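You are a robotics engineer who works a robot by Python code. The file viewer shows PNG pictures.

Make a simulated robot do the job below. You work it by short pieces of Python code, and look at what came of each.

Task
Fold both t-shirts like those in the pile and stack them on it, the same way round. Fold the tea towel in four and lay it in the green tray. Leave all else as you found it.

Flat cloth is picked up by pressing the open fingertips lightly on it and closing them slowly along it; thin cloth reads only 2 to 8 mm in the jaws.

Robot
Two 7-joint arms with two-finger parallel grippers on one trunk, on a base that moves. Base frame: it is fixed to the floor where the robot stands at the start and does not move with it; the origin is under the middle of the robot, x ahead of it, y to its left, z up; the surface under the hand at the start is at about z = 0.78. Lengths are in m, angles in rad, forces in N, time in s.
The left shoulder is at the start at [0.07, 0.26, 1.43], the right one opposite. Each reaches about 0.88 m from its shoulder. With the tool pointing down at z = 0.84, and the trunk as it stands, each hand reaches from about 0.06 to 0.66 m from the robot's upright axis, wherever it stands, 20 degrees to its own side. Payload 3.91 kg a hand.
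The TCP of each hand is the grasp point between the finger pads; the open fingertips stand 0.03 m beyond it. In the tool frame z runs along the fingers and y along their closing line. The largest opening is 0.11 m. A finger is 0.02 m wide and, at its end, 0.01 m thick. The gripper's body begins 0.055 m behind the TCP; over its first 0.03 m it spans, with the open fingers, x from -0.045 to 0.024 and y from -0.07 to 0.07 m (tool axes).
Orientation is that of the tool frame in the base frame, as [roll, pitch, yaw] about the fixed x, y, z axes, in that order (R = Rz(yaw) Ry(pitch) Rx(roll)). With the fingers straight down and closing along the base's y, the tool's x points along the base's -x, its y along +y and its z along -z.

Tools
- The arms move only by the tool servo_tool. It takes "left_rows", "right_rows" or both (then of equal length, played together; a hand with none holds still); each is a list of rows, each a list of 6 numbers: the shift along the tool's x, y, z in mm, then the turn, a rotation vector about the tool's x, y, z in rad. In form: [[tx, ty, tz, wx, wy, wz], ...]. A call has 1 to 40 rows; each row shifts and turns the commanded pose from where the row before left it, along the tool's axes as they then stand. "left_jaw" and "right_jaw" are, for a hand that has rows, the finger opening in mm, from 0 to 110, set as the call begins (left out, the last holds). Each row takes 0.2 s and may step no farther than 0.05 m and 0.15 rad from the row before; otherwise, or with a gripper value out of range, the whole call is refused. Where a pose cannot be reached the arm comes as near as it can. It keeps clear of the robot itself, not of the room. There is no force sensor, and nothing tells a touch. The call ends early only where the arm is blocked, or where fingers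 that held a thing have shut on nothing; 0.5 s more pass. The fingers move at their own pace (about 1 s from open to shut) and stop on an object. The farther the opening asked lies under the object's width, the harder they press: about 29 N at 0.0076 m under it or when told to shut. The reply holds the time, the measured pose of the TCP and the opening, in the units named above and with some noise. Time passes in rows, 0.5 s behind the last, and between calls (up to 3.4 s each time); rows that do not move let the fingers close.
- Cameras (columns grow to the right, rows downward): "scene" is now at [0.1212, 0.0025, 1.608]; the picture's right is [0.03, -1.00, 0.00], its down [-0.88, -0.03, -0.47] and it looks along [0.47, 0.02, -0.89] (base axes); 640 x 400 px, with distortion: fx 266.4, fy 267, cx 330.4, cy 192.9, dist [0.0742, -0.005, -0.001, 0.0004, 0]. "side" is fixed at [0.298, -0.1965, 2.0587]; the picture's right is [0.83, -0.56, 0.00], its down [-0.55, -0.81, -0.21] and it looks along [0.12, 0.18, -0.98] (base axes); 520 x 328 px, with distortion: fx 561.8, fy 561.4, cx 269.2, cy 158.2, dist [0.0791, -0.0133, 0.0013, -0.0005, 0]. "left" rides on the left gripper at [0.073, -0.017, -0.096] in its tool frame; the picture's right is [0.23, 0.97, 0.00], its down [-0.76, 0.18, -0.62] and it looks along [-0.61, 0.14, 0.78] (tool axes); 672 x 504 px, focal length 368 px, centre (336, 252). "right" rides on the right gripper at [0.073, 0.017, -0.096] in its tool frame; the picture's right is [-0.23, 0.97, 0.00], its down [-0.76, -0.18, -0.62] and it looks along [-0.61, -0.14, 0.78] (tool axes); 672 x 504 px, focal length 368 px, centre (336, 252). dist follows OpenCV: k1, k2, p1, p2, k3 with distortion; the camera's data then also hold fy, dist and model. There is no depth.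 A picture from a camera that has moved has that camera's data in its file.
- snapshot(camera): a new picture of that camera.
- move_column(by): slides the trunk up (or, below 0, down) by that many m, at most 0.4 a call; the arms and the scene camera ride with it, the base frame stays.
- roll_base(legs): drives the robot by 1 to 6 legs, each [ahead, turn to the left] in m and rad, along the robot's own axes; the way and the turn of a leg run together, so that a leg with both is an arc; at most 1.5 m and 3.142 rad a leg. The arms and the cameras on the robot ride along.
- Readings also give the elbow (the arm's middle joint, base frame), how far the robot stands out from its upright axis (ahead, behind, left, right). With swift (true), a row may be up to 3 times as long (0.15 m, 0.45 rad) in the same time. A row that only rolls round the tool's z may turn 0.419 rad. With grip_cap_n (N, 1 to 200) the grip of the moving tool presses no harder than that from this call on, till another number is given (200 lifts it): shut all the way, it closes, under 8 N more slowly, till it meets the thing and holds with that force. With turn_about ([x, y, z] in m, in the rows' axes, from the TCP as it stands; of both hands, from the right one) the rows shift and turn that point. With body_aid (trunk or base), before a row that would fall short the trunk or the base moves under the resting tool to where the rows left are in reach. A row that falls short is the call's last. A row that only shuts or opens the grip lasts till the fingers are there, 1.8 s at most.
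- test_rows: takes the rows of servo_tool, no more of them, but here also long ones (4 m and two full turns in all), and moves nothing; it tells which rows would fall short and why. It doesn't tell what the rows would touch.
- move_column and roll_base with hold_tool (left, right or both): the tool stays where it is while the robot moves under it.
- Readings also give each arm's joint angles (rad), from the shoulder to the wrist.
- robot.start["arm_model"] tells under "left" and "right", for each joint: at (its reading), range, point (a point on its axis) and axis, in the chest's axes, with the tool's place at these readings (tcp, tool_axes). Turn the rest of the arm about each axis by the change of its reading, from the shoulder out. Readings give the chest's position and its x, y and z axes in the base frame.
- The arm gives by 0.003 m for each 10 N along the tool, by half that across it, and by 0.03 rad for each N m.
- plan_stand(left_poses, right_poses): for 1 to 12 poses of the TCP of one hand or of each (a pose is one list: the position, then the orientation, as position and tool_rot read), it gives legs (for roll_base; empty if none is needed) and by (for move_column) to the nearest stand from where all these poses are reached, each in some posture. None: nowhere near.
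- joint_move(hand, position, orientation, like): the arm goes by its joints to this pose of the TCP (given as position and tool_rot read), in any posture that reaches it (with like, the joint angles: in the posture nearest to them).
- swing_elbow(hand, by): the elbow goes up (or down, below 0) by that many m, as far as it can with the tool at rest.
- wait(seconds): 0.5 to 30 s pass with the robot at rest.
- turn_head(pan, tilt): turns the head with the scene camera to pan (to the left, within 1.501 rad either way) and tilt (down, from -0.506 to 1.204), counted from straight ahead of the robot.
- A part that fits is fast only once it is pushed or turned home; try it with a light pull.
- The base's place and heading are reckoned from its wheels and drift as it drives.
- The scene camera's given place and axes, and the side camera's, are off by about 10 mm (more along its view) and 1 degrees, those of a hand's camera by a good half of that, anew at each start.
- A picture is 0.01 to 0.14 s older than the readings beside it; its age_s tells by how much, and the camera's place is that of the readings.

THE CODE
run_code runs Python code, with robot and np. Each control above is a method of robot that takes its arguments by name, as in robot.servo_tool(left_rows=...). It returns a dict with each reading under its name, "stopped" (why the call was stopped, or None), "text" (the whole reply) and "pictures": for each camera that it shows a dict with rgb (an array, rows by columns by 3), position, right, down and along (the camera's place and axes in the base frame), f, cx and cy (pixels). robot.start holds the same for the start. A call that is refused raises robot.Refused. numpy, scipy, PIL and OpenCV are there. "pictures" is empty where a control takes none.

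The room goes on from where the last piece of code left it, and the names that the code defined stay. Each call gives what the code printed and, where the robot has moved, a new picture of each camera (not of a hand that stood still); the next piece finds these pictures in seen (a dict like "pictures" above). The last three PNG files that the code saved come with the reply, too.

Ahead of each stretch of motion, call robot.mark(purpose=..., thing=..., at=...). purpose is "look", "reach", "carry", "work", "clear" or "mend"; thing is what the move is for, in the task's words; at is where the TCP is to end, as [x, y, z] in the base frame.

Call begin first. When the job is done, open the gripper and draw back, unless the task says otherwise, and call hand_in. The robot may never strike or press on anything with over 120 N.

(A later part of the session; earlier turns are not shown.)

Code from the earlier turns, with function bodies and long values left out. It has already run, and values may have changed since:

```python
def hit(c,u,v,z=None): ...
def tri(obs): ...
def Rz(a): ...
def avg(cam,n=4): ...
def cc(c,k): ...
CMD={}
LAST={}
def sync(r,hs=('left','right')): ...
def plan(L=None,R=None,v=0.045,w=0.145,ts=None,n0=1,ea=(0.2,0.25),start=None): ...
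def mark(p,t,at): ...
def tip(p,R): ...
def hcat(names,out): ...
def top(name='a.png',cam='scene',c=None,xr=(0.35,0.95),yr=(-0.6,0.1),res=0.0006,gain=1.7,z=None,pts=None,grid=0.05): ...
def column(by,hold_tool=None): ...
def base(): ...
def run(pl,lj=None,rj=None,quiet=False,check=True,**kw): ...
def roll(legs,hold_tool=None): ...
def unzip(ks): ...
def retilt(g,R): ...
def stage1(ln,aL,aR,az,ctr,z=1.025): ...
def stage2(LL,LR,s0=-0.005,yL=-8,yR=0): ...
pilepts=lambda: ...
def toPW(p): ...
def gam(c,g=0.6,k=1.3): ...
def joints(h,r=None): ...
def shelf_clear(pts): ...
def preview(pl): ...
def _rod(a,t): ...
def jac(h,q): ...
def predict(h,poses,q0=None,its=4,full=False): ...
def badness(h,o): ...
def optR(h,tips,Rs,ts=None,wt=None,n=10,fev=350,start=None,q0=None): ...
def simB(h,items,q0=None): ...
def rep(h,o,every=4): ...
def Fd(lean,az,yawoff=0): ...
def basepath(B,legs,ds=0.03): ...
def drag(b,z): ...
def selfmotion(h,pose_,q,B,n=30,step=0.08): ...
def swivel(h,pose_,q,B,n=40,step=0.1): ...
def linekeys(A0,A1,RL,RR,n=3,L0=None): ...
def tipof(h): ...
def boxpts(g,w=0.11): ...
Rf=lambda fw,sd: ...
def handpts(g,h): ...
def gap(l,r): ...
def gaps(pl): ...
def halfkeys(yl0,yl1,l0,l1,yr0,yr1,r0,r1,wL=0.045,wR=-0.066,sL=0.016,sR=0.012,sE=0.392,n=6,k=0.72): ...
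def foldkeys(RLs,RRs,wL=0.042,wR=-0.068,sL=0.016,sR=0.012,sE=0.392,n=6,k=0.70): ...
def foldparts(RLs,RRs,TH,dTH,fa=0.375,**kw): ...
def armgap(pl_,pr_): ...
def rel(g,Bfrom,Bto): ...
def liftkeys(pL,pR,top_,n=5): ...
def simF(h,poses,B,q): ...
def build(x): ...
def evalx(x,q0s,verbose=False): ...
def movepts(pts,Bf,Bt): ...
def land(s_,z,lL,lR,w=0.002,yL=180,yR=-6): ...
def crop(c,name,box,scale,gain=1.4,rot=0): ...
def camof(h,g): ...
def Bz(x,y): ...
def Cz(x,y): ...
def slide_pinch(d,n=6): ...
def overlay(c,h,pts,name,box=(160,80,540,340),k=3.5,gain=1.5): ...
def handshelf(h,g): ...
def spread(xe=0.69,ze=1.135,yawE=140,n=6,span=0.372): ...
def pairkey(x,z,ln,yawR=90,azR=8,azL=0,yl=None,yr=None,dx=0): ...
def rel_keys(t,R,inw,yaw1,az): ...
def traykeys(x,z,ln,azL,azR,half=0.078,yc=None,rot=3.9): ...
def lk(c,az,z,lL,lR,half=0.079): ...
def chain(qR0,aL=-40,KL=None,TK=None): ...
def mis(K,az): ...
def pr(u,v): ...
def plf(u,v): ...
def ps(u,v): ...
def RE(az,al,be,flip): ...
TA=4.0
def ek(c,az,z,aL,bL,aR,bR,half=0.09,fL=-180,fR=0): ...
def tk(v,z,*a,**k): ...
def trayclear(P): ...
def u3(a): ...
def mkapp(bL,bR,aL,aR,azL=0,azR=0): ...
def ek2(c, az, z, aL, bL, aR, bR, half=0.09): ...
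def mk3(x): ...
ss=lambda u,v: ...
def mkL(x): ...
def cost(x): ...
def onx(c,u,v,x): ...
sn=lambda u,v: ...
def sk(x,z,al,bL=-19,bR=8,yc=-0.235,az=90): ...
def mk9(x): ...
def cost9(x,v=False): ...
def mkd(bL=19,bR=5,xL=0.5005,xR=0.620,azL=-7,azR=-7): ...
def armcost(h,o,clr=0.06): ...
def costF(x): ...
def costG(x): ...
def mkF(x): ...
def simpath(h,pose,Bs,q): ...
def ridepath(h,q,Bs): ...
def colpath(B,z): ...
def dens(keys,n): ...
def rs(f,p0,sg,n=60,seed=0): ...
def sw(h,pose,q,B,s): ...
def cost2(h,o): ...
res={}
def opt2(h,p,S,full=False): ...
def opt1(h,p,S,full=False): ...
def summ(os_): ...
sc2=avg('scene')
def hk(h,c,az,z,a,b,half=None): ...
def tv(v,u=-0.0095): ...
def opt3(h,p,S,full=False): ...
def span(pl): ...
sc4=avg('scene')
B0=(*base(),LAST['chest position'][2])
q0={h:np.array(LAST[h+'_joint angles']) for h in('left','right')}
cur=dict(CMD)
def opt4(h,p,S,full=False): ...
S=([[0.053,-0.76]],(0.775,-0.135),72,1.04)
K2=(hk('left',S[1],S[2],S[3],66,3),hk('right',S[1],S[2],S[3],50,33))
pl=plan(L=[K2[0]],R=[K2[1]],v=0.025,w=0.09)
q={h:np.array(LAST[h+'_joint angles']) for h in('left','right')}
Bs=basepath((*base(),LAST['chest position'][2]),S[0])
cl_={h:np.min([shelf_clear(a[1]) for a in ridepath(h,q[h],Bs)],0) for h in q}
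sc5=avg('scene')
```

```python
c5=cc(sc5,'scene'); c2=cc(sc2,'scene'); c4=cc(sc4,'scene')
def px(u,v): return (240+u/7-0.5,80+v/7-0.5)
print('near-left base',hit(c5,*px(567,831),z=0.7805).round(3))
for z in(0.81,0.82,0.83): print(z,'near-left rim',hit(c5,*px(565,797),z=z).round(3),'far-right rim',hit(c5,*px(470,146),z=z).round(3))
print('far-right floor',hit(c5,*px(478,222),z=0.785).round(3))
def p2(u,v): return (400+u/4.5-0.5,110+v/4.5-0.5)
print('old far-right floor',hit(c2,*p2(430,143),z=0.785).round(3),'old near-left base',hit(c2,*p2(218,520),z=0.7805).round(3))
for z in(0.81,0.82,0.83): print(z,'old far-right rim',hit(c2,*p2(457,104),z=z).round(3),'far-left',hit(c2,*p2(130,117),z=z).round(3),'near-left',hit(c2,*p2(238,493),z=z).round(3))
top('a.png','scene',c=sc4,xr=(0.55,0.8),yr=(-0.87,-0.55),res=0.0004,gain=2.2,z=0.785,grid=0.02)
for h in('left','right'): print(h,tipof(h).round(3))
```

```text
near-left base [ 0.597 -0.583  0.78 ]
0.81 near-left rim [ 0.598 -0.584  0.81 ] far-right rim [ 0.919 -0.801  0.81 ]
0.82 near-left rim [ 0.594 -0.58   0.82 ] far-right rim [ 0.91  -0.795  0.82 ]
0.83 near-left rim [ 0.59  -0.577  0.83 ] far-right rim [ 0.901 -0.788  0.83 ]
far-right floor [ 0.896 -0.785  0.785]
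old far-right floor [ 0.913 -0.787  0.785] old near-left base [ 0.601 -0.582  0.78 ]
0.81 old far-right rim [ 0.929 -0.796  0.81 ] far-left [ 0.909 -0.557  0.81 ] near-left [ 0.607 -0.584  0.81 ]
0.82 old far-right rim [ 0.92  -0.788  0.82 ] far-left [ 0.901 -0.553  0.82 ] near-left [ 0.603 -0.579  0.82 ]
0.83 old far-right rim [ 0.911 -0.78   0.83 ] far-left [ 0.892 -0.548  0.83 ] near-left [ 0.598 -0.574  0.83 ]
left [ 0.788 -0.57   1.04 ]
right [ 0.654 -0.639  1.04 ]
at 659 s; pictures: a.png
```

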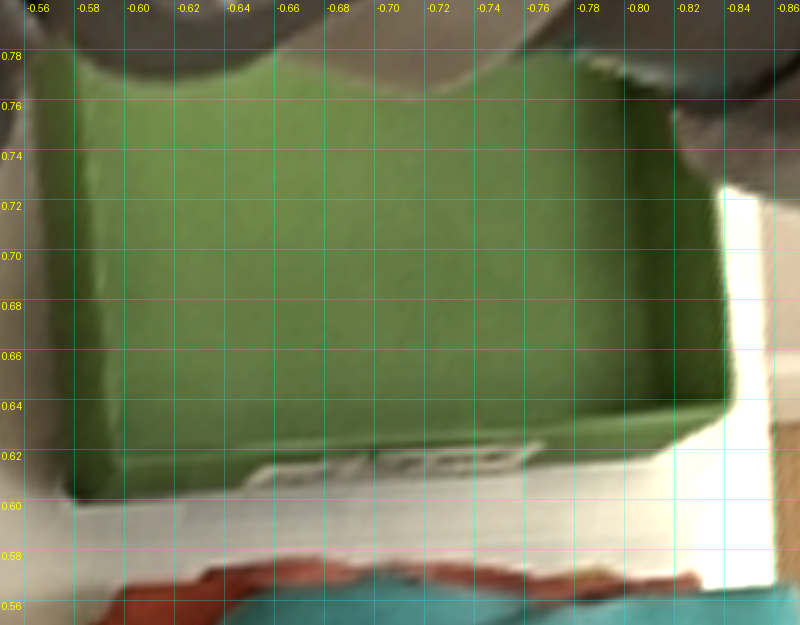

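```python
TC=np.array([0.7505,-0.687]); TA=3.6
B0=(*base(),LAST['chest position'][2]); q0={h:np.array(LAST[h+'_joint angles']) for h in('left','right')}; cur=dict(CMD)
LAY=[(-0.095,0.99,0.0),(-0.062,0.945,0.2),(0.0,0.885,0.5),(0.048,0.833,0.85),(0.068,0.805,1.0)]
def laykeys(h,a3,b3,a5,b5,L=LAY): return [hk(h,tv(v),TA,z,a3+(a5-a3)*f,b3+(b5-b3)*f) for v,z,f in L]
def opt5(h,p,full=False):
    a3,b3,a5,b5=p; b0=-20 if h=='left' else 20
    K3=hk(h,tv(-0.07),TA+2,1.035,a3+3,b3)
    P4=dens([cur[h],K3]+laykeys(h,*p),20)
    o=simF(h,P4,B0,q0[h])
    tc=np.min([trayclear(handpts(g,h)) for g in P4],0); hs=min(handshelf(h,g) for g in P4)
    c=cost2(h,o)+max(0,0.025-tc[0])*200+max(0,0.028-tc[1])*200+max(0,0.03-tc[2])*200+max(0,0.04-hs)*200+max(0,0.65-min(a[0][3] for a in o))*10
    c+=0.015*(abs(b5-b0)+abs(b3-b0))+0.03*abs(a5-10)+max(0,a5-20)*0.5+max(0,abs(b3)-30)*0.3+max(0,a3-62)*0.3
    if full: return c,o,tc,hs,P4
    return c
for h,p0 in(('left',[54,19,15,13]),('right',[30,30,3,12])):
    p,c=rs(lambda p:opt5(h,p),p0,7,n=220)
    c,o,tc,hs,P4=opt5(h,p,True); print(h,np.round(p),round(c,2),np.round(tc,3),round(hs,3)); res['g',h]=(p,P4); summ([o]); rep(h,o,every=4)
print(gaps({h:res['g',h][1] for h in('left','right')}))
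```

```text
left [62. 30. 10. 24.] 3.98 [0.026 0.141 0.087] 0.115
   clr [0.053 0.471 0.168] qmin [ 0.39  0.04 -0.82  1.02 -0.22 -1.28 -1.43] qmax [ 0.74  0.37 -0.55  1.94  0.28 -0.73 -1.03] e 0.0 perpart [0.05]
   l 0 [ 0.39  0.37 -0.55  1.94 -0.08 -1.   -1.03] elb [ 0.65 -0.15  1.01] wr [ 0.69 -0.43  1.13] clr [0.06 0.47 0.17] e 0.0
   l 4 [ 0.63  0.18 -0.75  1.55  0.21 -0.9  -1.26] elb [ 0.66 -0.25  1.04] wr [ 0.69 -0.55  1.12] clr [0.05 0.47 0.2 ] e 0.0
   l 8 [ 0.74  0.04 -0.82  1.14  0.21 -0.73 -1.28] elb [ 0.64 -0.31  1.07] wr [ 0.7  -0.62  1.08] clr [0.06 0.47 0.22] e 0.0
   l 12 [ 0.66  0.12 -0.78  1.23  0.02 -0.97 -1.32] elb [ 0.65 -0.28  1.05] wr [ 0.71 -0.58  1.05] clr [0.06 0.47 0.2 ] e 0.0
   l 16 [ 0.64  0.12 -0.71  1.18 -0.15 -1.18 -1.38] elb [ 0.65 -0.27  1.05] wr [ 0.71 -0.58  1.03] clr [0.06 0.47 0.19] e 0.0
   l 19 [ 0.66  0.08 -0.7   1.02 -0.22 -1.28 -1.43] elb [ 0.64 -0.29  1.05] wr [ 0.72 -0.58  1.  ] clr [0.06 0.47 0.17] e 0.0
right [37. 29.  0. 12.] 3.99 [0.053 0.021 0.238] 0.089
   clr [0.087 0.853 0.185] qmin [ 0.83 -0.13 -1.26  0.8  -1.24 -1.35  0.89] qmax [ 1.03  0.27 -0.84  1.89 -0.91 -0.96  1.08] e 0.0 perpart [0.09]
   r 0 [ 1.03  0.27 -1.26  1.89 -0.91 -1.28  0.89] elb [ 0.27 -0.77  1.15] wr [ 0.49 -0.58  1.16] clr [0.14 0.85 0.31] e 0.0
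   r 4 [ 0.97  0.19 -0.97  1.65 -1.16 -1.32  1.01] elb [ 0.29 -0.75  1.14] wr [ 0.53 -0.64  1.18] clr [0.1  0.85 0.3 ] e 0.0
   r 8 [ 1.    0.22 -1.07  1.46 -0.94 -1.2   0.97] elb [ 0.28 -0.76  1.14] wr [ 0.56 -0.68  1.14] clr [0.12 0.85 0.3 ] e 0.0
   r 12 [ 0.88  0.09 -0.96  1.31 -1.06 -1.19  1.05] elb [ 0.3  -0.71  1.11] wr [ 0.58 -0.65  1.1 ] clr [0.14 0.85 0.26] e 0.0
   r 16 [ 0.83 -0.03 -0.87  1.08 -1.12 -1.11  1.07] elb [ 0.33 -0.67  1.09] wr [ 0.6  -0.63  1.06] clr [0.17 0.85 0.23] e 0.0
   r 19 [ 0.83 -0.13 -0.84  0.8  -1.07 -0.96  0.97] elb [ 0.35 -0.64  1.1 ] wr [ 0.62 -0.63  1.02] clr [0.2  0.85 0.19] e 0.0
[0.097 0.086 0.075 0.062 0.047 0.034 0.023 0.022 0.022 0.023 0.023 0.024 0.025 0.025 0.024 0.024 0.017 0.01  0.006 0.008]
at 659 s; pictures: none, as the robot has not moved
```

```python
def optb(p,full=False):
    a=opt5('left',p[:4],True); b=opt5('right',p[4:],True)
    g=gaps({'left':a[4],'right':b[4]}).min()
    c=a[0]+b[0]+max(0,0.042-g)*300
    return (c,a,b,g) if full else c
p,c=rs(optb,[56,20,15,13,33,30,3,12],5,n=300)
c,a,b,g=optb(p,True); print(np.round(p),round(c,2),g)
for h,x in(('left',a),('right',b)): print(np.round(x[2],3),round(x[3],3)); summ([x[1]]); rep(h,x[1],every=6)
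PL=p.copy()
```

```text
[61. 26. 14. 11. 40. 29.  0. 13.] 8.44 0.042
[0.039 0.173 0.055] 0.115
   clr [0.051 0.471 0.175] qmin [ 0.4   0.07 -0.77  0.91 -0.69 -1.15 -1.22] qmax [ 0.74  0.37 -0.47  1.94  0.1  -0.71 -0.99] e 0.002 perpart [0.05]
   l 0 [ 0.4   0.37 -0.54  1.94 -0.12 -0.99 -0.99] elb [ 0.66 -0.14  1.01] wr [ 0.69 -0.43  1.13] clr [0.06 0.47 0.17] e 0.0
   l 6 [ 0.7   0.14 -0.75  1.39  0.1  -0.83 -1.22] elb [ 0.66 -0.28  1.06] wr [ 0.71 -0.58  1.12] clr [0.05 0.47 0.22] e 0.0
   l 12 [ 0.67  0.14 -0.66  1.22 -0.26 -0.89 -1.19] elb [ 0.66 -0.27  1.05] wr [ 0.73 -0.57  1.06] clr [0.05 0.47 0.21] e 0.0
   l 18 [ 0.69  0.1  -0.47  1.   -0.68 -1.14 -1.2 ] elb [ 0.66 -0.29  1.06] wr [ 0.76 -0.56  1.03] clr [0.05 0.47 0.19] e 0.0
   l 19 [ 0.71  0.09 -0.47  0.91 -0.69 -1.15 -1.22] elb [ 0.66 -0.29  1.07] wr [ 0.77 -0.57  1.01] clr [0.05 0.47 0.18] e 0.0
[0.053 0.02  0.238] 0.095
   clr [0.096 0.853 0.185] qmin [ 0.82 -0.12 -1.27  0.81 -1.13 -1.38  0.89] qmax [ 1.03  0.27 -0.83  1.89 -0.89 -0.96  1.07] e 0.0 perpart [0.1]
   r 0 [ 1.03  0.27 -1.27  1.89 -0.89 -1.28  0.89] elb [ 0.27 -0.77  1.15] wr [ 0.49 -0.58  1.16] clr [0.14 0.85 0.31] e 0.0
   r 6 [ 0.97  0.17 -0.95  1.55 -1.11 -1.37  0.99] elb [ 0.29 -0.74  1.14] wr [ 0.55 -0.65  1.17] clr [0.1  0.85 0.3 ] e 0.0
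   r 12 [ 0.88  0.08 -0.99  1.31 -1.03 -1.21  1.05] elb [ 0.3  -0.71  1.11] wr [ 0.58 -0.64  1.09] clr [0.15 0.85 0.26] e 0.0
   r 18 [ 0.82 -0.09 -0.84  0.92 -1.09 -1.02  1.02] elb [ 0.34 -0.65  1.09] wr [ 0.61 -0.63  1.04] clr [0.19 0.85 0.2 ] e 0.0
   r 19 [ 0.82 -0.12 -0.83  0.81 -1.06 -0.96  0.97] elb [ 0.35 -0.64  1.1 ] wr [ 0.61 -0.63  1.02] clr [0.2  0.85 0.18] e 0.0
at 659 s; pictures: none, as the robot has not moved
```

```python
HALF=0.074
PL=np.array([58,22,14,11,38,29,0,13.])
def both(v,z,f,az=None,u=-0.0095,P=None):
    P=PL if P is None else P
    return [hk(h,tv(v,u),TA if az is None else az,z,p[0]+(p[2]-p[0])*f,p[1]+(p[3]-p[1])*f) for h,p in(('left',P[:4]),('right',P[4:]))]
Ka=both(-0.035,1.042,-0.06,az=TA+6,u=-0.018); Kb=both(-0.092,1.012,0)
Ka[0]=hk('left',tv(-0.035,-0.018),TA+6,1.042,61,16); Ka[1]=hk('right',tv(-0.035,-0.018),TA+6,1.042,42,30)
pl=plan(L=[Ka[0],Kb[0]],R=[Ka[1],Kb[1]],v=0.025,w=0.08,ea=(0.25,0.4)); print(len(pl['left']),gaps(pl).min(),span(pl)); preview(pl)
mark('carry','tea towel',Kb[0][0].round(3).tolist())
r=run(pl)
```

```text
13 0.052 [0.15  0.149 0.148 0.148 0.147 0.147 0.148 0.148 0.149 0.148 0.148 0.148 0.148]
  left q [ 0.79  0.1  -0.73  1.22 -0.15 -0.79 -1.11] elbow [ 0.67 -0.3   1.09] clear shelf/rack/table [0.044 0.469 0.174] q6 min -1.0
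  right q [ 0.98  0.19 -0.96  1.48 -1.05 -1.29  0.97] elbow [ 0.29 -0.75  1.14] clear shelf/rack/table [0.098 0.852 0.267] q6 min -1.44
t 662.6 stopped None base [0.2229, -0.2595, -0.773] chest z 1.3349
  left [ 0.8086 -0.7519  1.0264] w 0.0034 err [ 0.6  0.  -0.3] [-0.001 -0.002 -0.   ] elbow [0.675, -0.303, 1.087] q [ 0.8   0.11 -0.74  1.22 -0.15 -0.79 -1.1 ]
  right [ 0.6579 -0.7696  1.0325] w 0.0024 err [ 0.5 -0.7 -0.2] [ 0.     0.003 -0.002] elbow [0.286, -0.739, 1.123] q [ 0.92  0.18 -0.88  1.5  -0.97 -1.33  0.83]
at 663 s; pictures: scene, right, left, side
```

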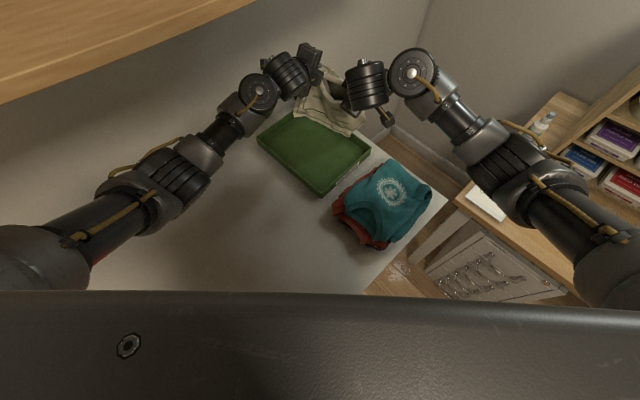

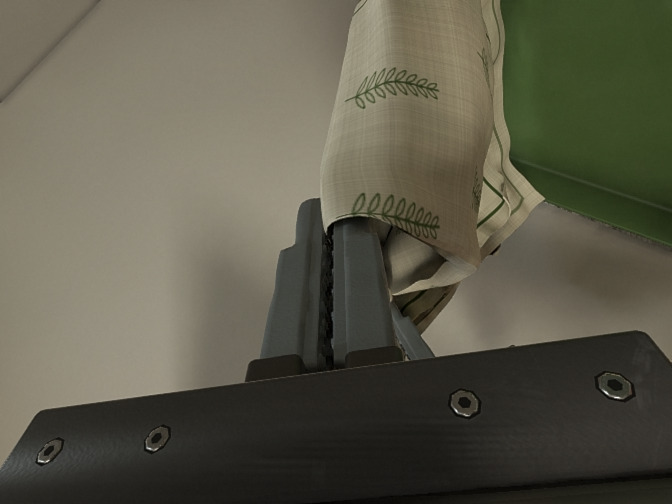

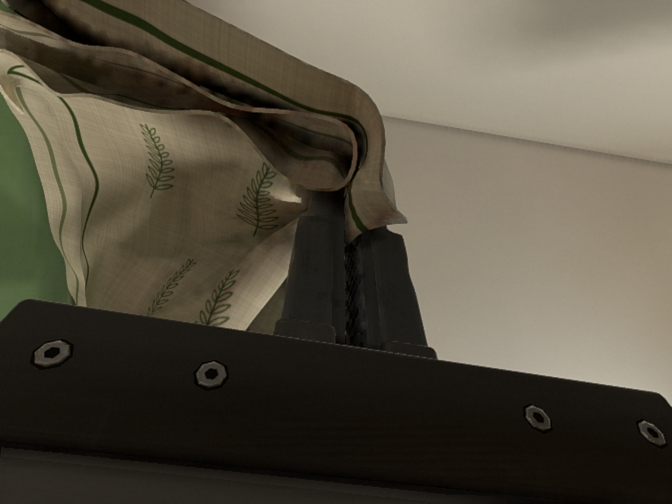

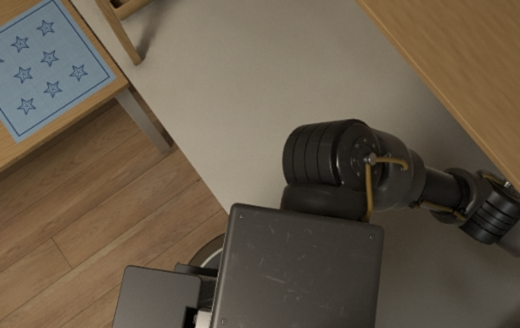

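```python
sc6=avg('scene'); cl6=avg('left'); cr6=avg('right')
crop(sc6,'a.png',(250,50,400,200),7,2.0)
crop(cr6,'b.png',(380,0,672,340),3,1.9)
c6=cc(sc6,'scene')
def uv(p): d=np.array(p)[:2]-TC; return np.round([d@u3(TA)[:2],d@u3(TA+90)[:2],p[2]],3)
for nm,(u,v) in dict(farleft=(256.5,139),nearleft=(320.3,193.4),nearright=(371,148)).items(): print(nm,uv(hit(c6,u,v,z=0.82)))
```

```text
farleft [0.142 0.119 0.82 ]
nearleft [-0.15   0.116  0.82 ]
nearright [-0.149 -0.117  0.82 ]
at 664 s; pictures: a.png, b.png
```

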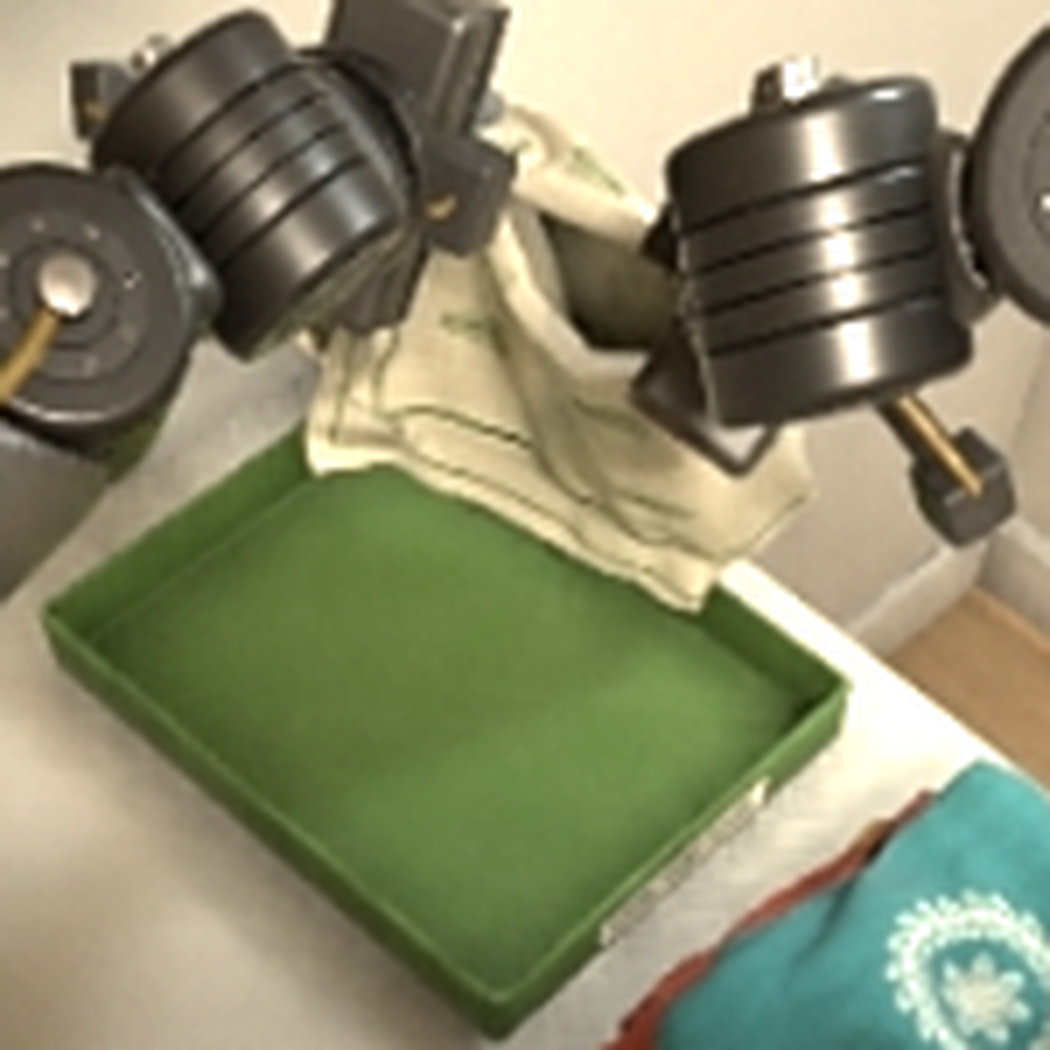

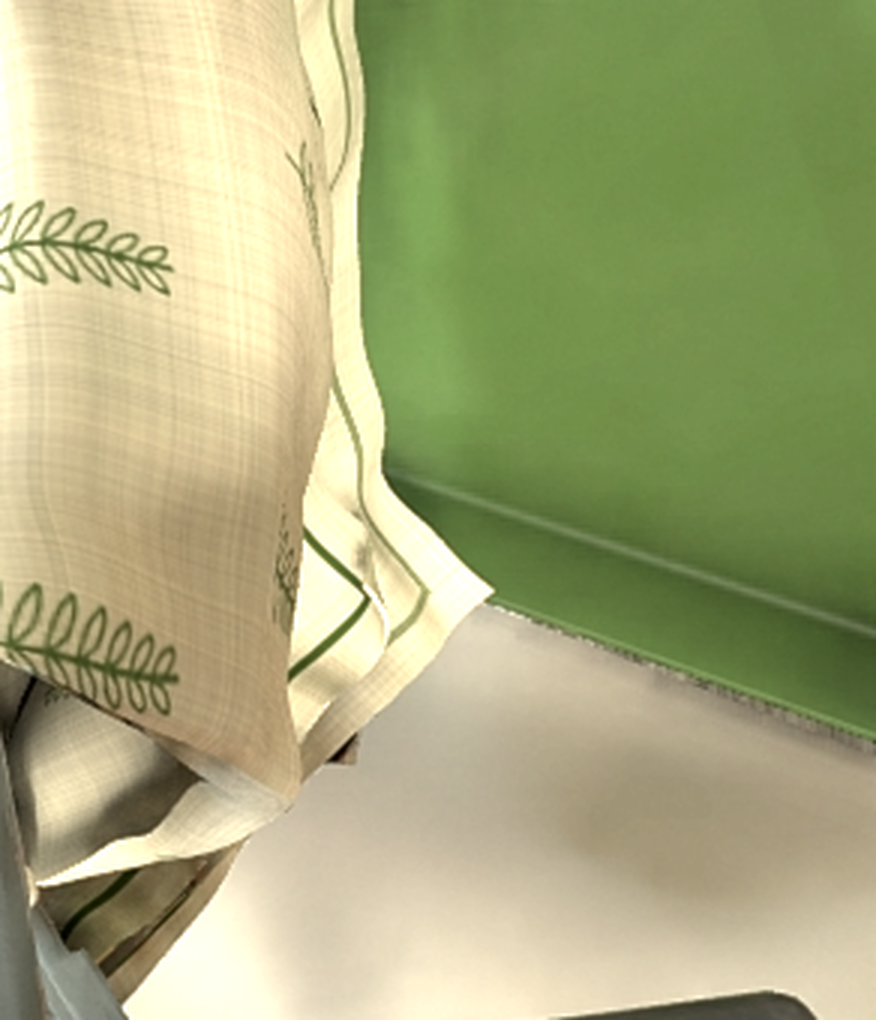

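```python
cR=cc(cr6,'right'); cL=cc(cl6,'left')
p,e=tri([(c6,295,117),(cR,544,197.5)]); print('long layer far corner',uv(p),np.round(e,4))
for z in(0.82,0.84,0.86,0.88):
    print(z,'hem mid',uv(hit(c6,325,124,z=z)),'near corner',uv(hit(c6,349.5,136.5,z=z)),'outer near',uv(hit(c6,365.5,120,z=z)),'| R cam hem',uv(hit(cR,500,100,z=z)),uv(hit(cR,498,5,z=z)),'| L cam hem',uv(hit(cL,45,215,z=z)),uv(hit(cL,72,298,z=z)))
crop(cl6,'a.png',(0,0,420,340),2.6,2.0)
```

```text
long layer far corner [ 0.1   -0.017  0.851] [0.0005 0.0005]
0.82 hem mid [ 0.029 -0.085  0.82 ] near corner [-0.067 -0.104  0.82 ] outer near [-0.058 -0.196  0.82 ] | R cam hem [ 0.041 -0.081  0.82 ] [-0.034 -0.098  0.82 ] | L cam hem [ 0.007 -0.084  0.82 ] [-0.054 -0.1    0.82 ]
0.84 hem mid [ 0.016 -0.072  0.84 ] near corner [-0.078 -0.09   0.84 ] outer near [-0.069 -0.18   0.84 ] | R cam hem [ 0.02  -0.077  0.84 ] [-0.049 -0.093  0.84 ] | L cam hem [ 0.013 -0.075  0.84 ] [-0.043 -0.089  0.84 ]
0.86 hem mid [ 0.003 -0.059  0.86 ] near corner [-0.088 -0.076  0.86 ] outer near [-0.079 -0.163  0.86 ] | R cam hem [-0.001 -0.073  0.86 ] [-0.064 -0.087  0.86 ] | L cam hem [ 0.019 -0.065  0.86 ] [-0.031 -0.078  0.86 ]
0.88 hem mid [-0.01  -0.045  0.88 ] near corner [-0.098 -0.062  0.88 ] outer near [-0.09  -0.147  0.88 ] | R cam hem [-0.022 -0.069  0.88 ] [-0.078 -0.082  0.88 ] | L cam hem [ 0.026 -0.055  0.88 ] [-0.02  -0.067  0.88 ]
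at 664 s; pictures: a.png
```

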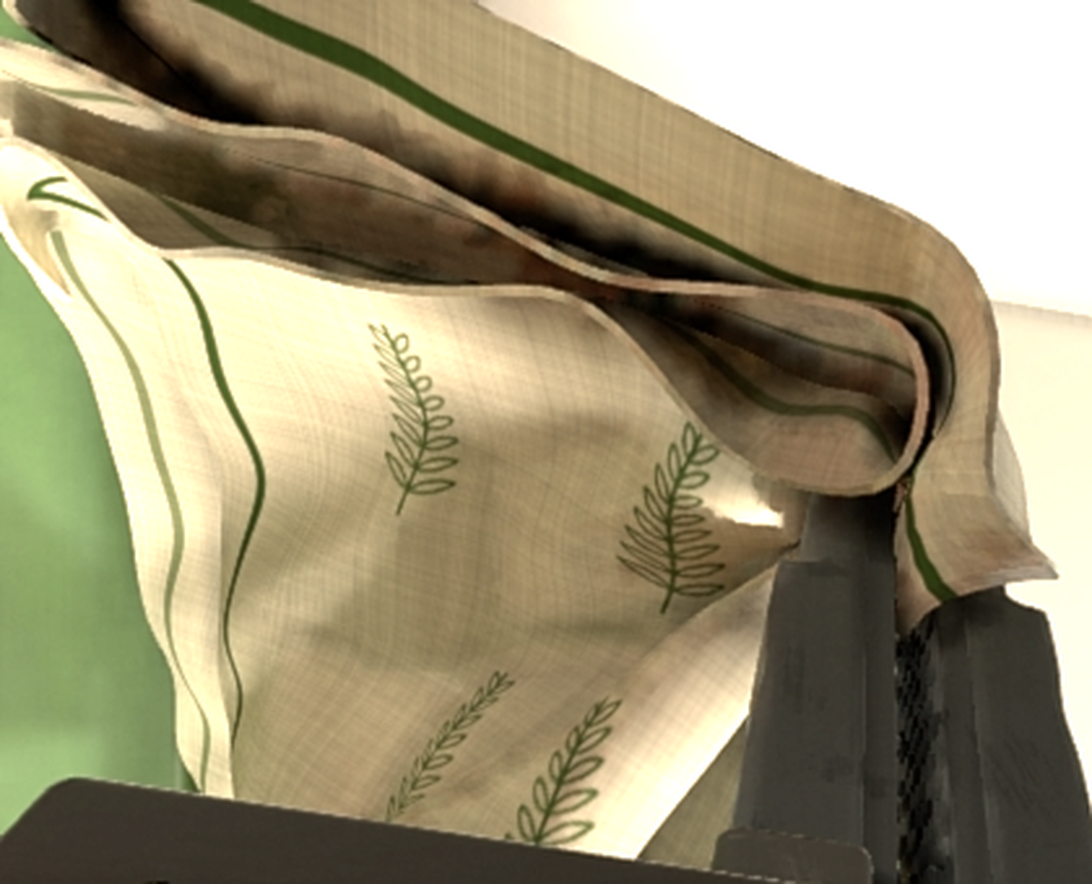

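```python
def hg(h,v,z,a,b,g=0,az=0,u=-0.0095):
    sg=1 if h=='left' else -1
    c=np.r_[tv(v,u),z]+sg*HALF*u3(TA+az)
    R=RE(TA,a,b,-180 if h=='left' else 0)@Rz(np.radians(g))
    return tip(c,R)
for g in(-28,28):
    R=hg('left',-0.1,0.98,54,12,g)[1]; print(g,np.round(Rz(-np.radians(TA))@R[:,0],2))
B0=(*base(),LAST['chest position'][2]); q0={h:np.array(LAST[h+'_joint angles']) for h in('left','right')}
def chk(pl):
    print('n',len(pl['left']),'gap',gaps(pl).min(),'span',span(pl).min(),span(pl).max())
    for h in pl:
        o=predict(h,pl[h]); summ([o]); print('    ',h,'tray/pile/wall',np.round(np.min([trayclear(handpts(g,h)) for g in pl[h]],0),3))
for a,b in((54,12),(58,14),(52,16)):
  for g in(28,):
    pl=plan(L=[hg('left',-0.102,0.98,a,b,g,az=-8)],R=[hg('right',-0.102,0.98,34,26,0,az=-8)],v=0.02,w=0.08); print(a,b,g); chk(pl)
```

```text
-28 [ 0.86  0.42 -0.27]
28 [ 0.86 -0.13  0.49]
54 12 28
n 9 gap 0.049 span 0.148 0.148
   clr [0.022 0.469 0.249] qmin [ 0.8   0.11 -0.86  0.95 -0.43 -0.78 -1.34] qmax [ 0.96  0.13 -0.74  1.21 -0.16 -0.54 -1.1 ] e 0.001 perpart [0.02]
     left tray/pile/wall [0.166 0.205 0.047]
   clr [0.109 0.852 0.278] qmin [ 0.91  0.15 -0.89  1.4  -0.97 -1.33  0.82] qmax [ 0.92  0.18 -0.88  1.5  -0.96 -1.29  0.83] e 0.0 perpart [0.11]
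     right tray/pile/wall [0.166 0.121 0.253]
58 14 28
n 9 gap 0.045 span 0.148 0.148
   clr [0.026 0.469 0.248] qmin [ 0.8   0.11 -0.9   1.   -0.31 -0.78 -1.34] qmax [ 0.92  0.14 -0.75  1.21 -0.16 -0.52 -1.1 ] e 0.001 perpart [0.03]
     left tray/pile/wall [0.161 0.205 0.052]
   clr [0.109 0.852 0.278] qmin [ 0.91  0.15 -0.89  1.4  -0.97 -1.33  0.82] qmax [ 0.92  0.18 -0.88  1.5  -0.96 -1.29  0.83] e 0.0 perpart [0.11]
     right tray/pile/wall [0.166 0.121 0.253]
52 16 28
n 9 gap 0.045 span 0.147 0.148
   clr [0.023 0.469 0.249] qmin [ 0.8   0.1  -0.89  0.97 -0.38 -0.79 -1.34] qmax [ 0.96  0.12 -0.75  1.21 -0.16 -0.64 -1.1 ] e 0.0 perpart [0.02]
     left tray/pile/wall [0.172 0.205 0.056]
   clr [0.109 0.852 0.278] qmin [ 0.91  0.15 -0.89  1.4  -0.97 -1.33  0.82] qmax [ 0.92  0.18 -0.88  1.5  -0.96 -1.29  0.83] e 0.0 perpart [0.11]
     right tray/pile/wall [0.166 0.121 0.253]
at 664 s; pictures: none, as the robot has not moved
```

```python
mark('carry','tea towel',[0.815,-0.765,0.995])
r=column(-0.035)
sync(r)
pl=plan(L=[hg('left',-0.098,0.982,56,13,28,az=-8)],R=[hg('right',-0.098,0.982,36,27,0,az=-8)],v=0.02,w=0.09); chk(pl)
o=predict('left',pl['left']); assert min(shelf_clear(a[1])[0] for a in o)>0.035
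r=run(pl)
sc7=avg('scene'); cl7=avg('left'); cr7=avg('right')
crop(sc7,'a.png',(250,50,400,200),7,2.0)
```

```text
t 665.1 stopped None base [0.2229, -0.2595, -0.773] chest z 1.3004
  left [ 0.8078 -0.7515  0.9927] w 0.0034 err [-0.2  0.4  1. ] [-0.002 -0.002 -0.001] elbow [0.673, -0.303, 1.051] q [ 0.79  0.1  -0.73  1.22 -0.14 -0.79 -1.11]
  right [ 0.6571 -0.7693  0.9987] w 0.0024 err [-0.3 -0.4  1. ] [-0.002  0.003 -0.002] elbow [0.286, -0.739, 1.089] q [ 0.92  0.18 -0.88  1.5  -0.98 -1.33  0.83]
n 8 gap 0.049 span 0.148 0.148
   clr [0.049 0.469 0.213] qmin [ 0.8   0.11 -0.81  1.07 -0.45 -0.78 -1.32] qmax [ 0.95  0.15 -0.73  1.21 -0.16 -0.62 -1.12] e 0.0 perpart [0.05]
     left tray/pile/wall [0.161 0.189 0.05 ]
   clr [0.126 0.852 0.242] qmin [ 0.9   0.11 -0.88  1.46 -1.09 -1.39  0.83] qmax [ 0.92  0.18 -0.76  1.5  -0.98 -1.33  0.84] e 0.002 perpart [0.13]
     right tray/pile/wall [0.155 0.109 0.255]
t 667.2 stopped None base [0.2229, -0.2595, -0.773] chest z 1.3004
  left [ 0.813  -0.7682  0.9978] w 0.0034 err [ 0.3 -0.9 -0.5] [ 0.001 -0.    -0.003] elbow [0.707, -0.317, 1.099] q [ 0.95  0.15 -0.82  1.07 -0.45 -0.62 -1.31]
  right [ 0.6594 -0.7652  1.0025] w 0.0024 err [ 0.6 -0.3 -1.1] [ 0.007 -0.004  0.004] elbow [0.299, -0.722, 1.081] q [ 0.89  0.11 -0.75  1.46 -1.09 -1.38  0.83]
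at 668 s; pictures: scene, right, left, side, a.png
```

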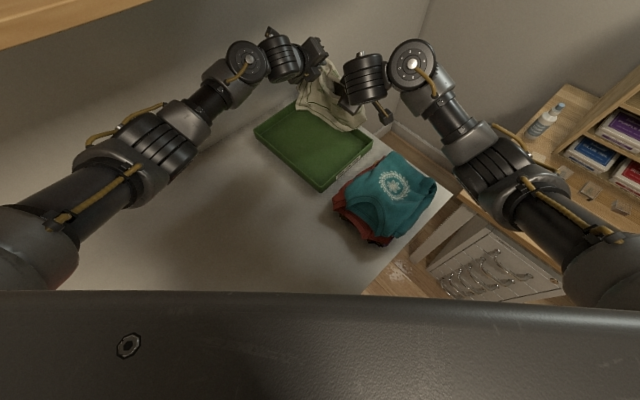

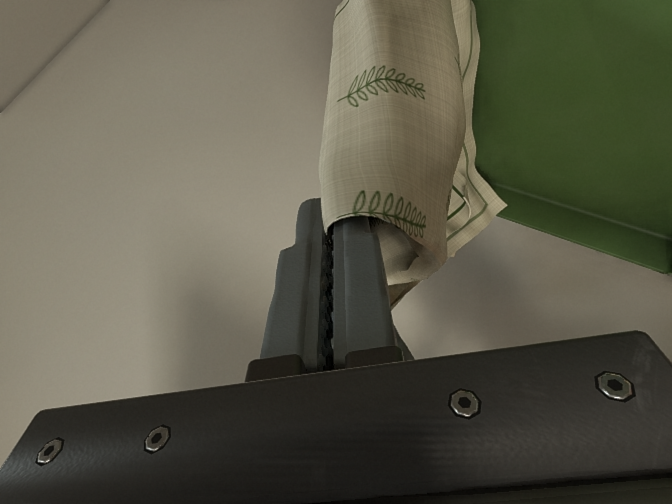

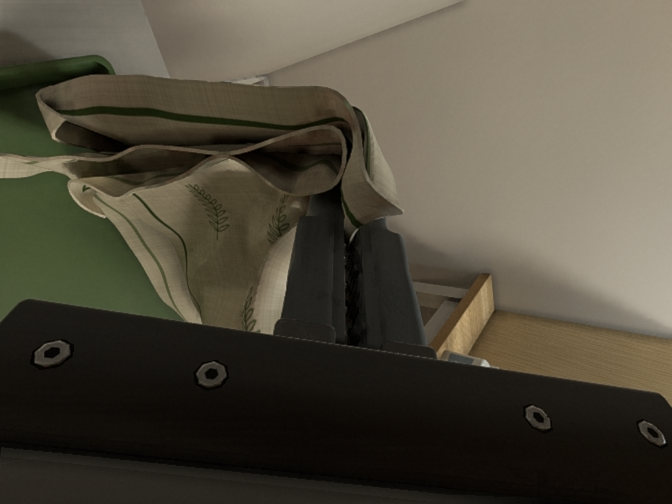

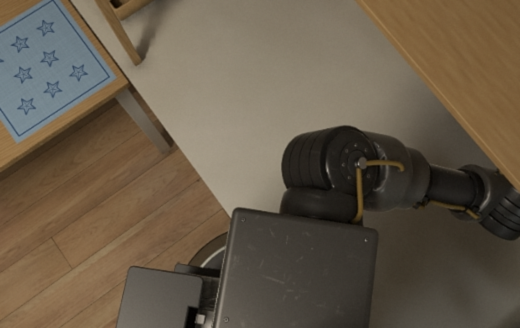

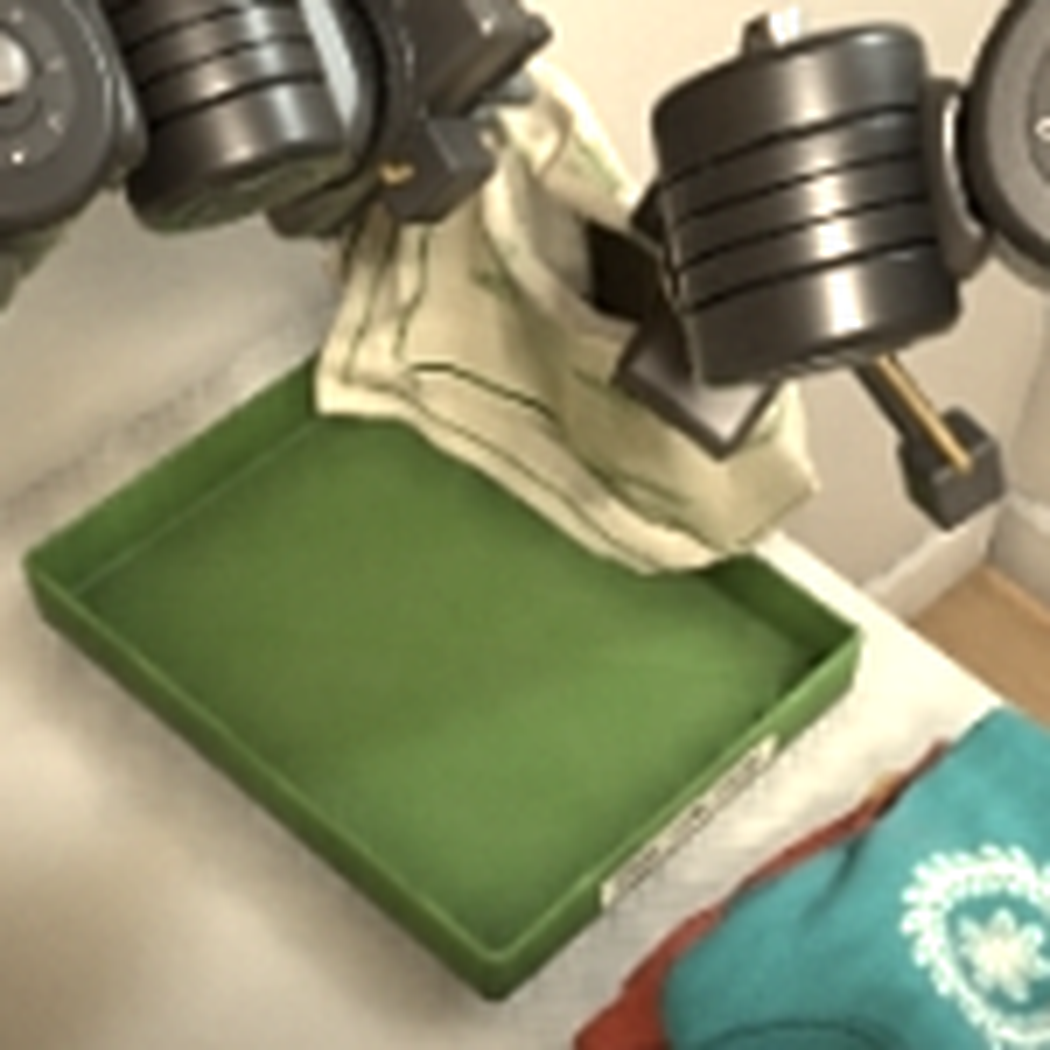

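```python
c7=cc(sc7,'scene'); cR=cc(cr7,'right'); cL=cc(cl7,'left')
p,e=tri([(c7,295,108.6),(cR,507,205)]); print('long layer far corner',uv(p),np.round(e,4))
for z in(0.79,0.81,0.83):
    print(z,'bend',uv(hit(c7,307.5,110,z=z)),'hem mid',uv(hit(c7,325,121.5,z=z)),'near',uv(hit(c7,342,131.5,z=z)),'outer near',uv(hit(c7,366.5,119.5,z=z)),'| R cam hem',uv(hit(cR,476,165,z=z)),uv(hit(cR,474,100,z=z)),uv(hit(cR,478,40,z=z)))
crop(cl7,'a.png',(0,40,420,340),2.6,2.2); crop(cr7,'b.png',(300,0,600,340),3,1.9)
```

```text
long layer far corner [ 0.117 -0.034  0.828] [0.0008 0.0008]
0.79 bend [ 0.114 -0.085  0.79 ] hem mid [ 0.034 -0.09   0.79 ] near [-0.037 -0.099  0.79 ] outer near [-0.062 -0.197  0.79 ] | R cam hem [ 0.124 -0.076  0.79 ] [ 0.041 -0.09   0.79 ] [-0.013 -0.095  0.79 ]
0.81 bend [ 0.098 -0.071  0.81 ] hem mid [ 0.02  -0.077  0.81 ] near [-0.049 -0.085  0.81 ] outer near [-0.072 -0.18   0.81 ] | R cam hem [ 0.096 -0.072  0.81 ] [ 0.021 -0.085  0.81 ] [-0.029 -0.089  0.81 ]
0.83 bend [ 0.083 -0.058  0.83 ] hem mid [ 0.007 -0.063  0.83 ] near [-0.06  -0.071  0.83 ] outer near [-0.082 -0.163  0.83 ] | R cam hem [ 0.069 -0.069  0.83 ] [ 0.   -0.08  0.83] [-0.045 -0.084  0.83 ]
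at 668 s; pictures: a.png, b.png
```

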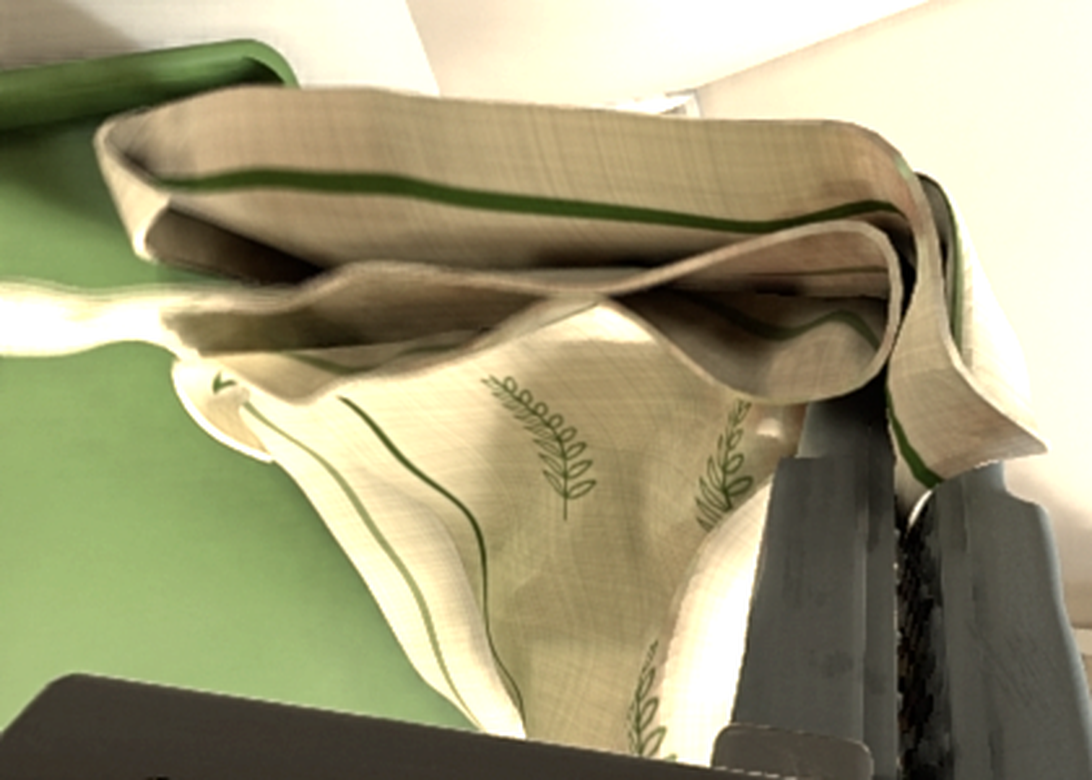

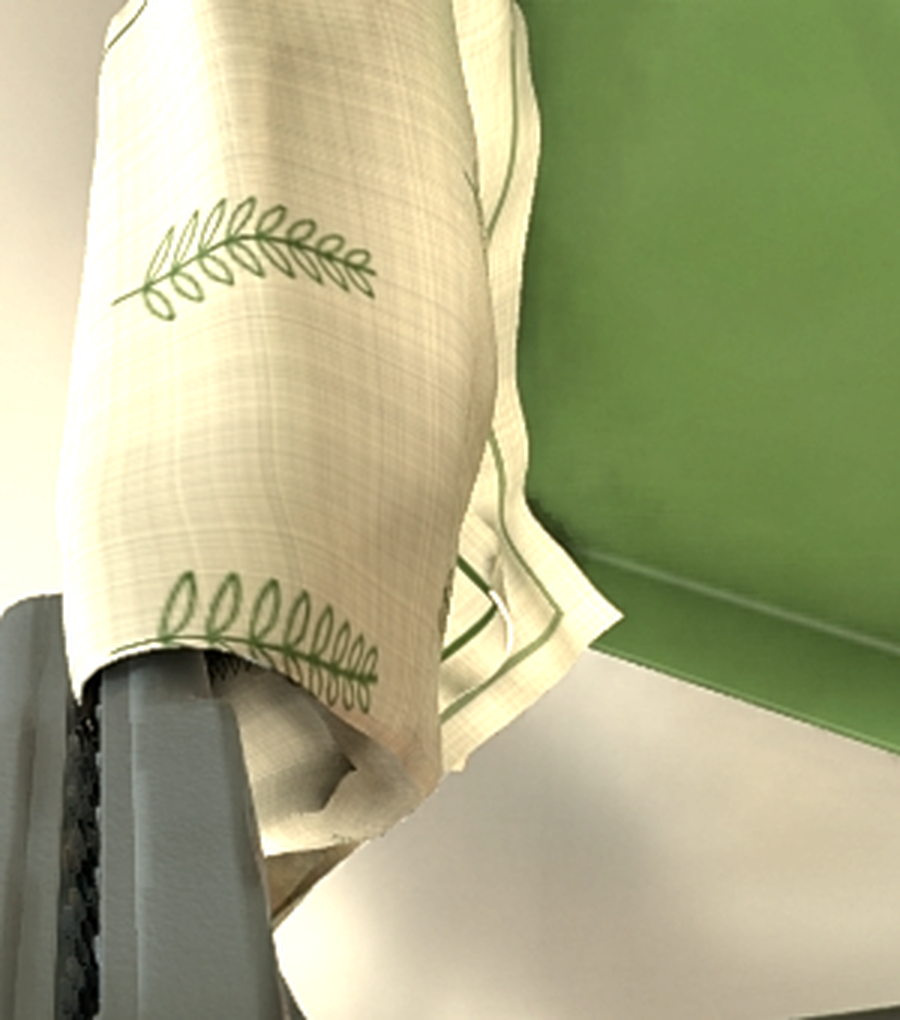

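```python
def two(v,z,u,az,L,R): return hg('left',v,z,*L,az=az,u=u),hg('right',v,z,*R,az=az,u=u)
ks=[two(-0.108,0.961,-0.001,-8,(55,14,28),(34,26,0)),
    two(-0.066,0.935,-0.011,-5,(47,14,23),(27,23,0)),
    two(-0.002,0.885,-0.02,-2,(34,13,14),(17,19,0))]
pl=plan(L=[k[0] for k in ks],R=[k[1] for k in ks],v=0.02,w=0.08,ea=(0.15,0.2)); chk(pl)
o=predict('left',pl['left']); assert min(shelf_clear(a[1])[0] for a in o)>0.033
mark('carry','tea towel',ks[-1][0][0].round(3).tolist())
r=run(pl)
sc8=avg('scene'); cl8=avg('left'); cr8=avg('right')
crop(sc8,'a.png',(240,60,390,210),7,2.0)
```

```text
n 12 gap 0.045 span 0.148 0.148
   clr [0.048 0.469 0.22 ] qmin [ 0.81  0.11 -0.84  0.94 -0.81 -0.95 -1.35] qmax [ 0.97  0.18 -0.66  1.19 -0.41 -0.58 -1.04] e 0.002 perpart [0.05]
     left tray/pile/wall [0.075 0.188 0.043]
   clr [0.126 0.852 0.197] qmin [ 0.72 -0.1  -0.82  1.28 -1.3  -1.47  0.81] qmax [ 0.93  0.13 -0.5   1.44 -1.   -1.3   0.93] e 0.001 perpart [0.13]
     right tray/pile/wall [0.104 0.064 0.244]
t 670.5 stopped None base [0.2229, -0.2595, -0.773] chest z 1.2997
  left [ 0.7968 -0.6724  0.9086] w 0.0032 err [-0.1 -0.1 -0.6] [0.004 0.006 0.   ] elbow [0.698, -0.284, 1.061] q [ 0.82  0.18 -0.67  1.18 -0.82 -0.95 -1.02]
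  right [ 0.6472 -0.6845  0.9115] w 0.0024 err [ 0.8  0.2 -0.6] [ 0.005 -0.004  0.001] elbow [0.316, -0.63, 1.026] q [ 0.68 -0.11 -0.45  1.31 -1.2  -1.5   0.79]
at 671 s; pictures: scene, right, left, side, a.png
```

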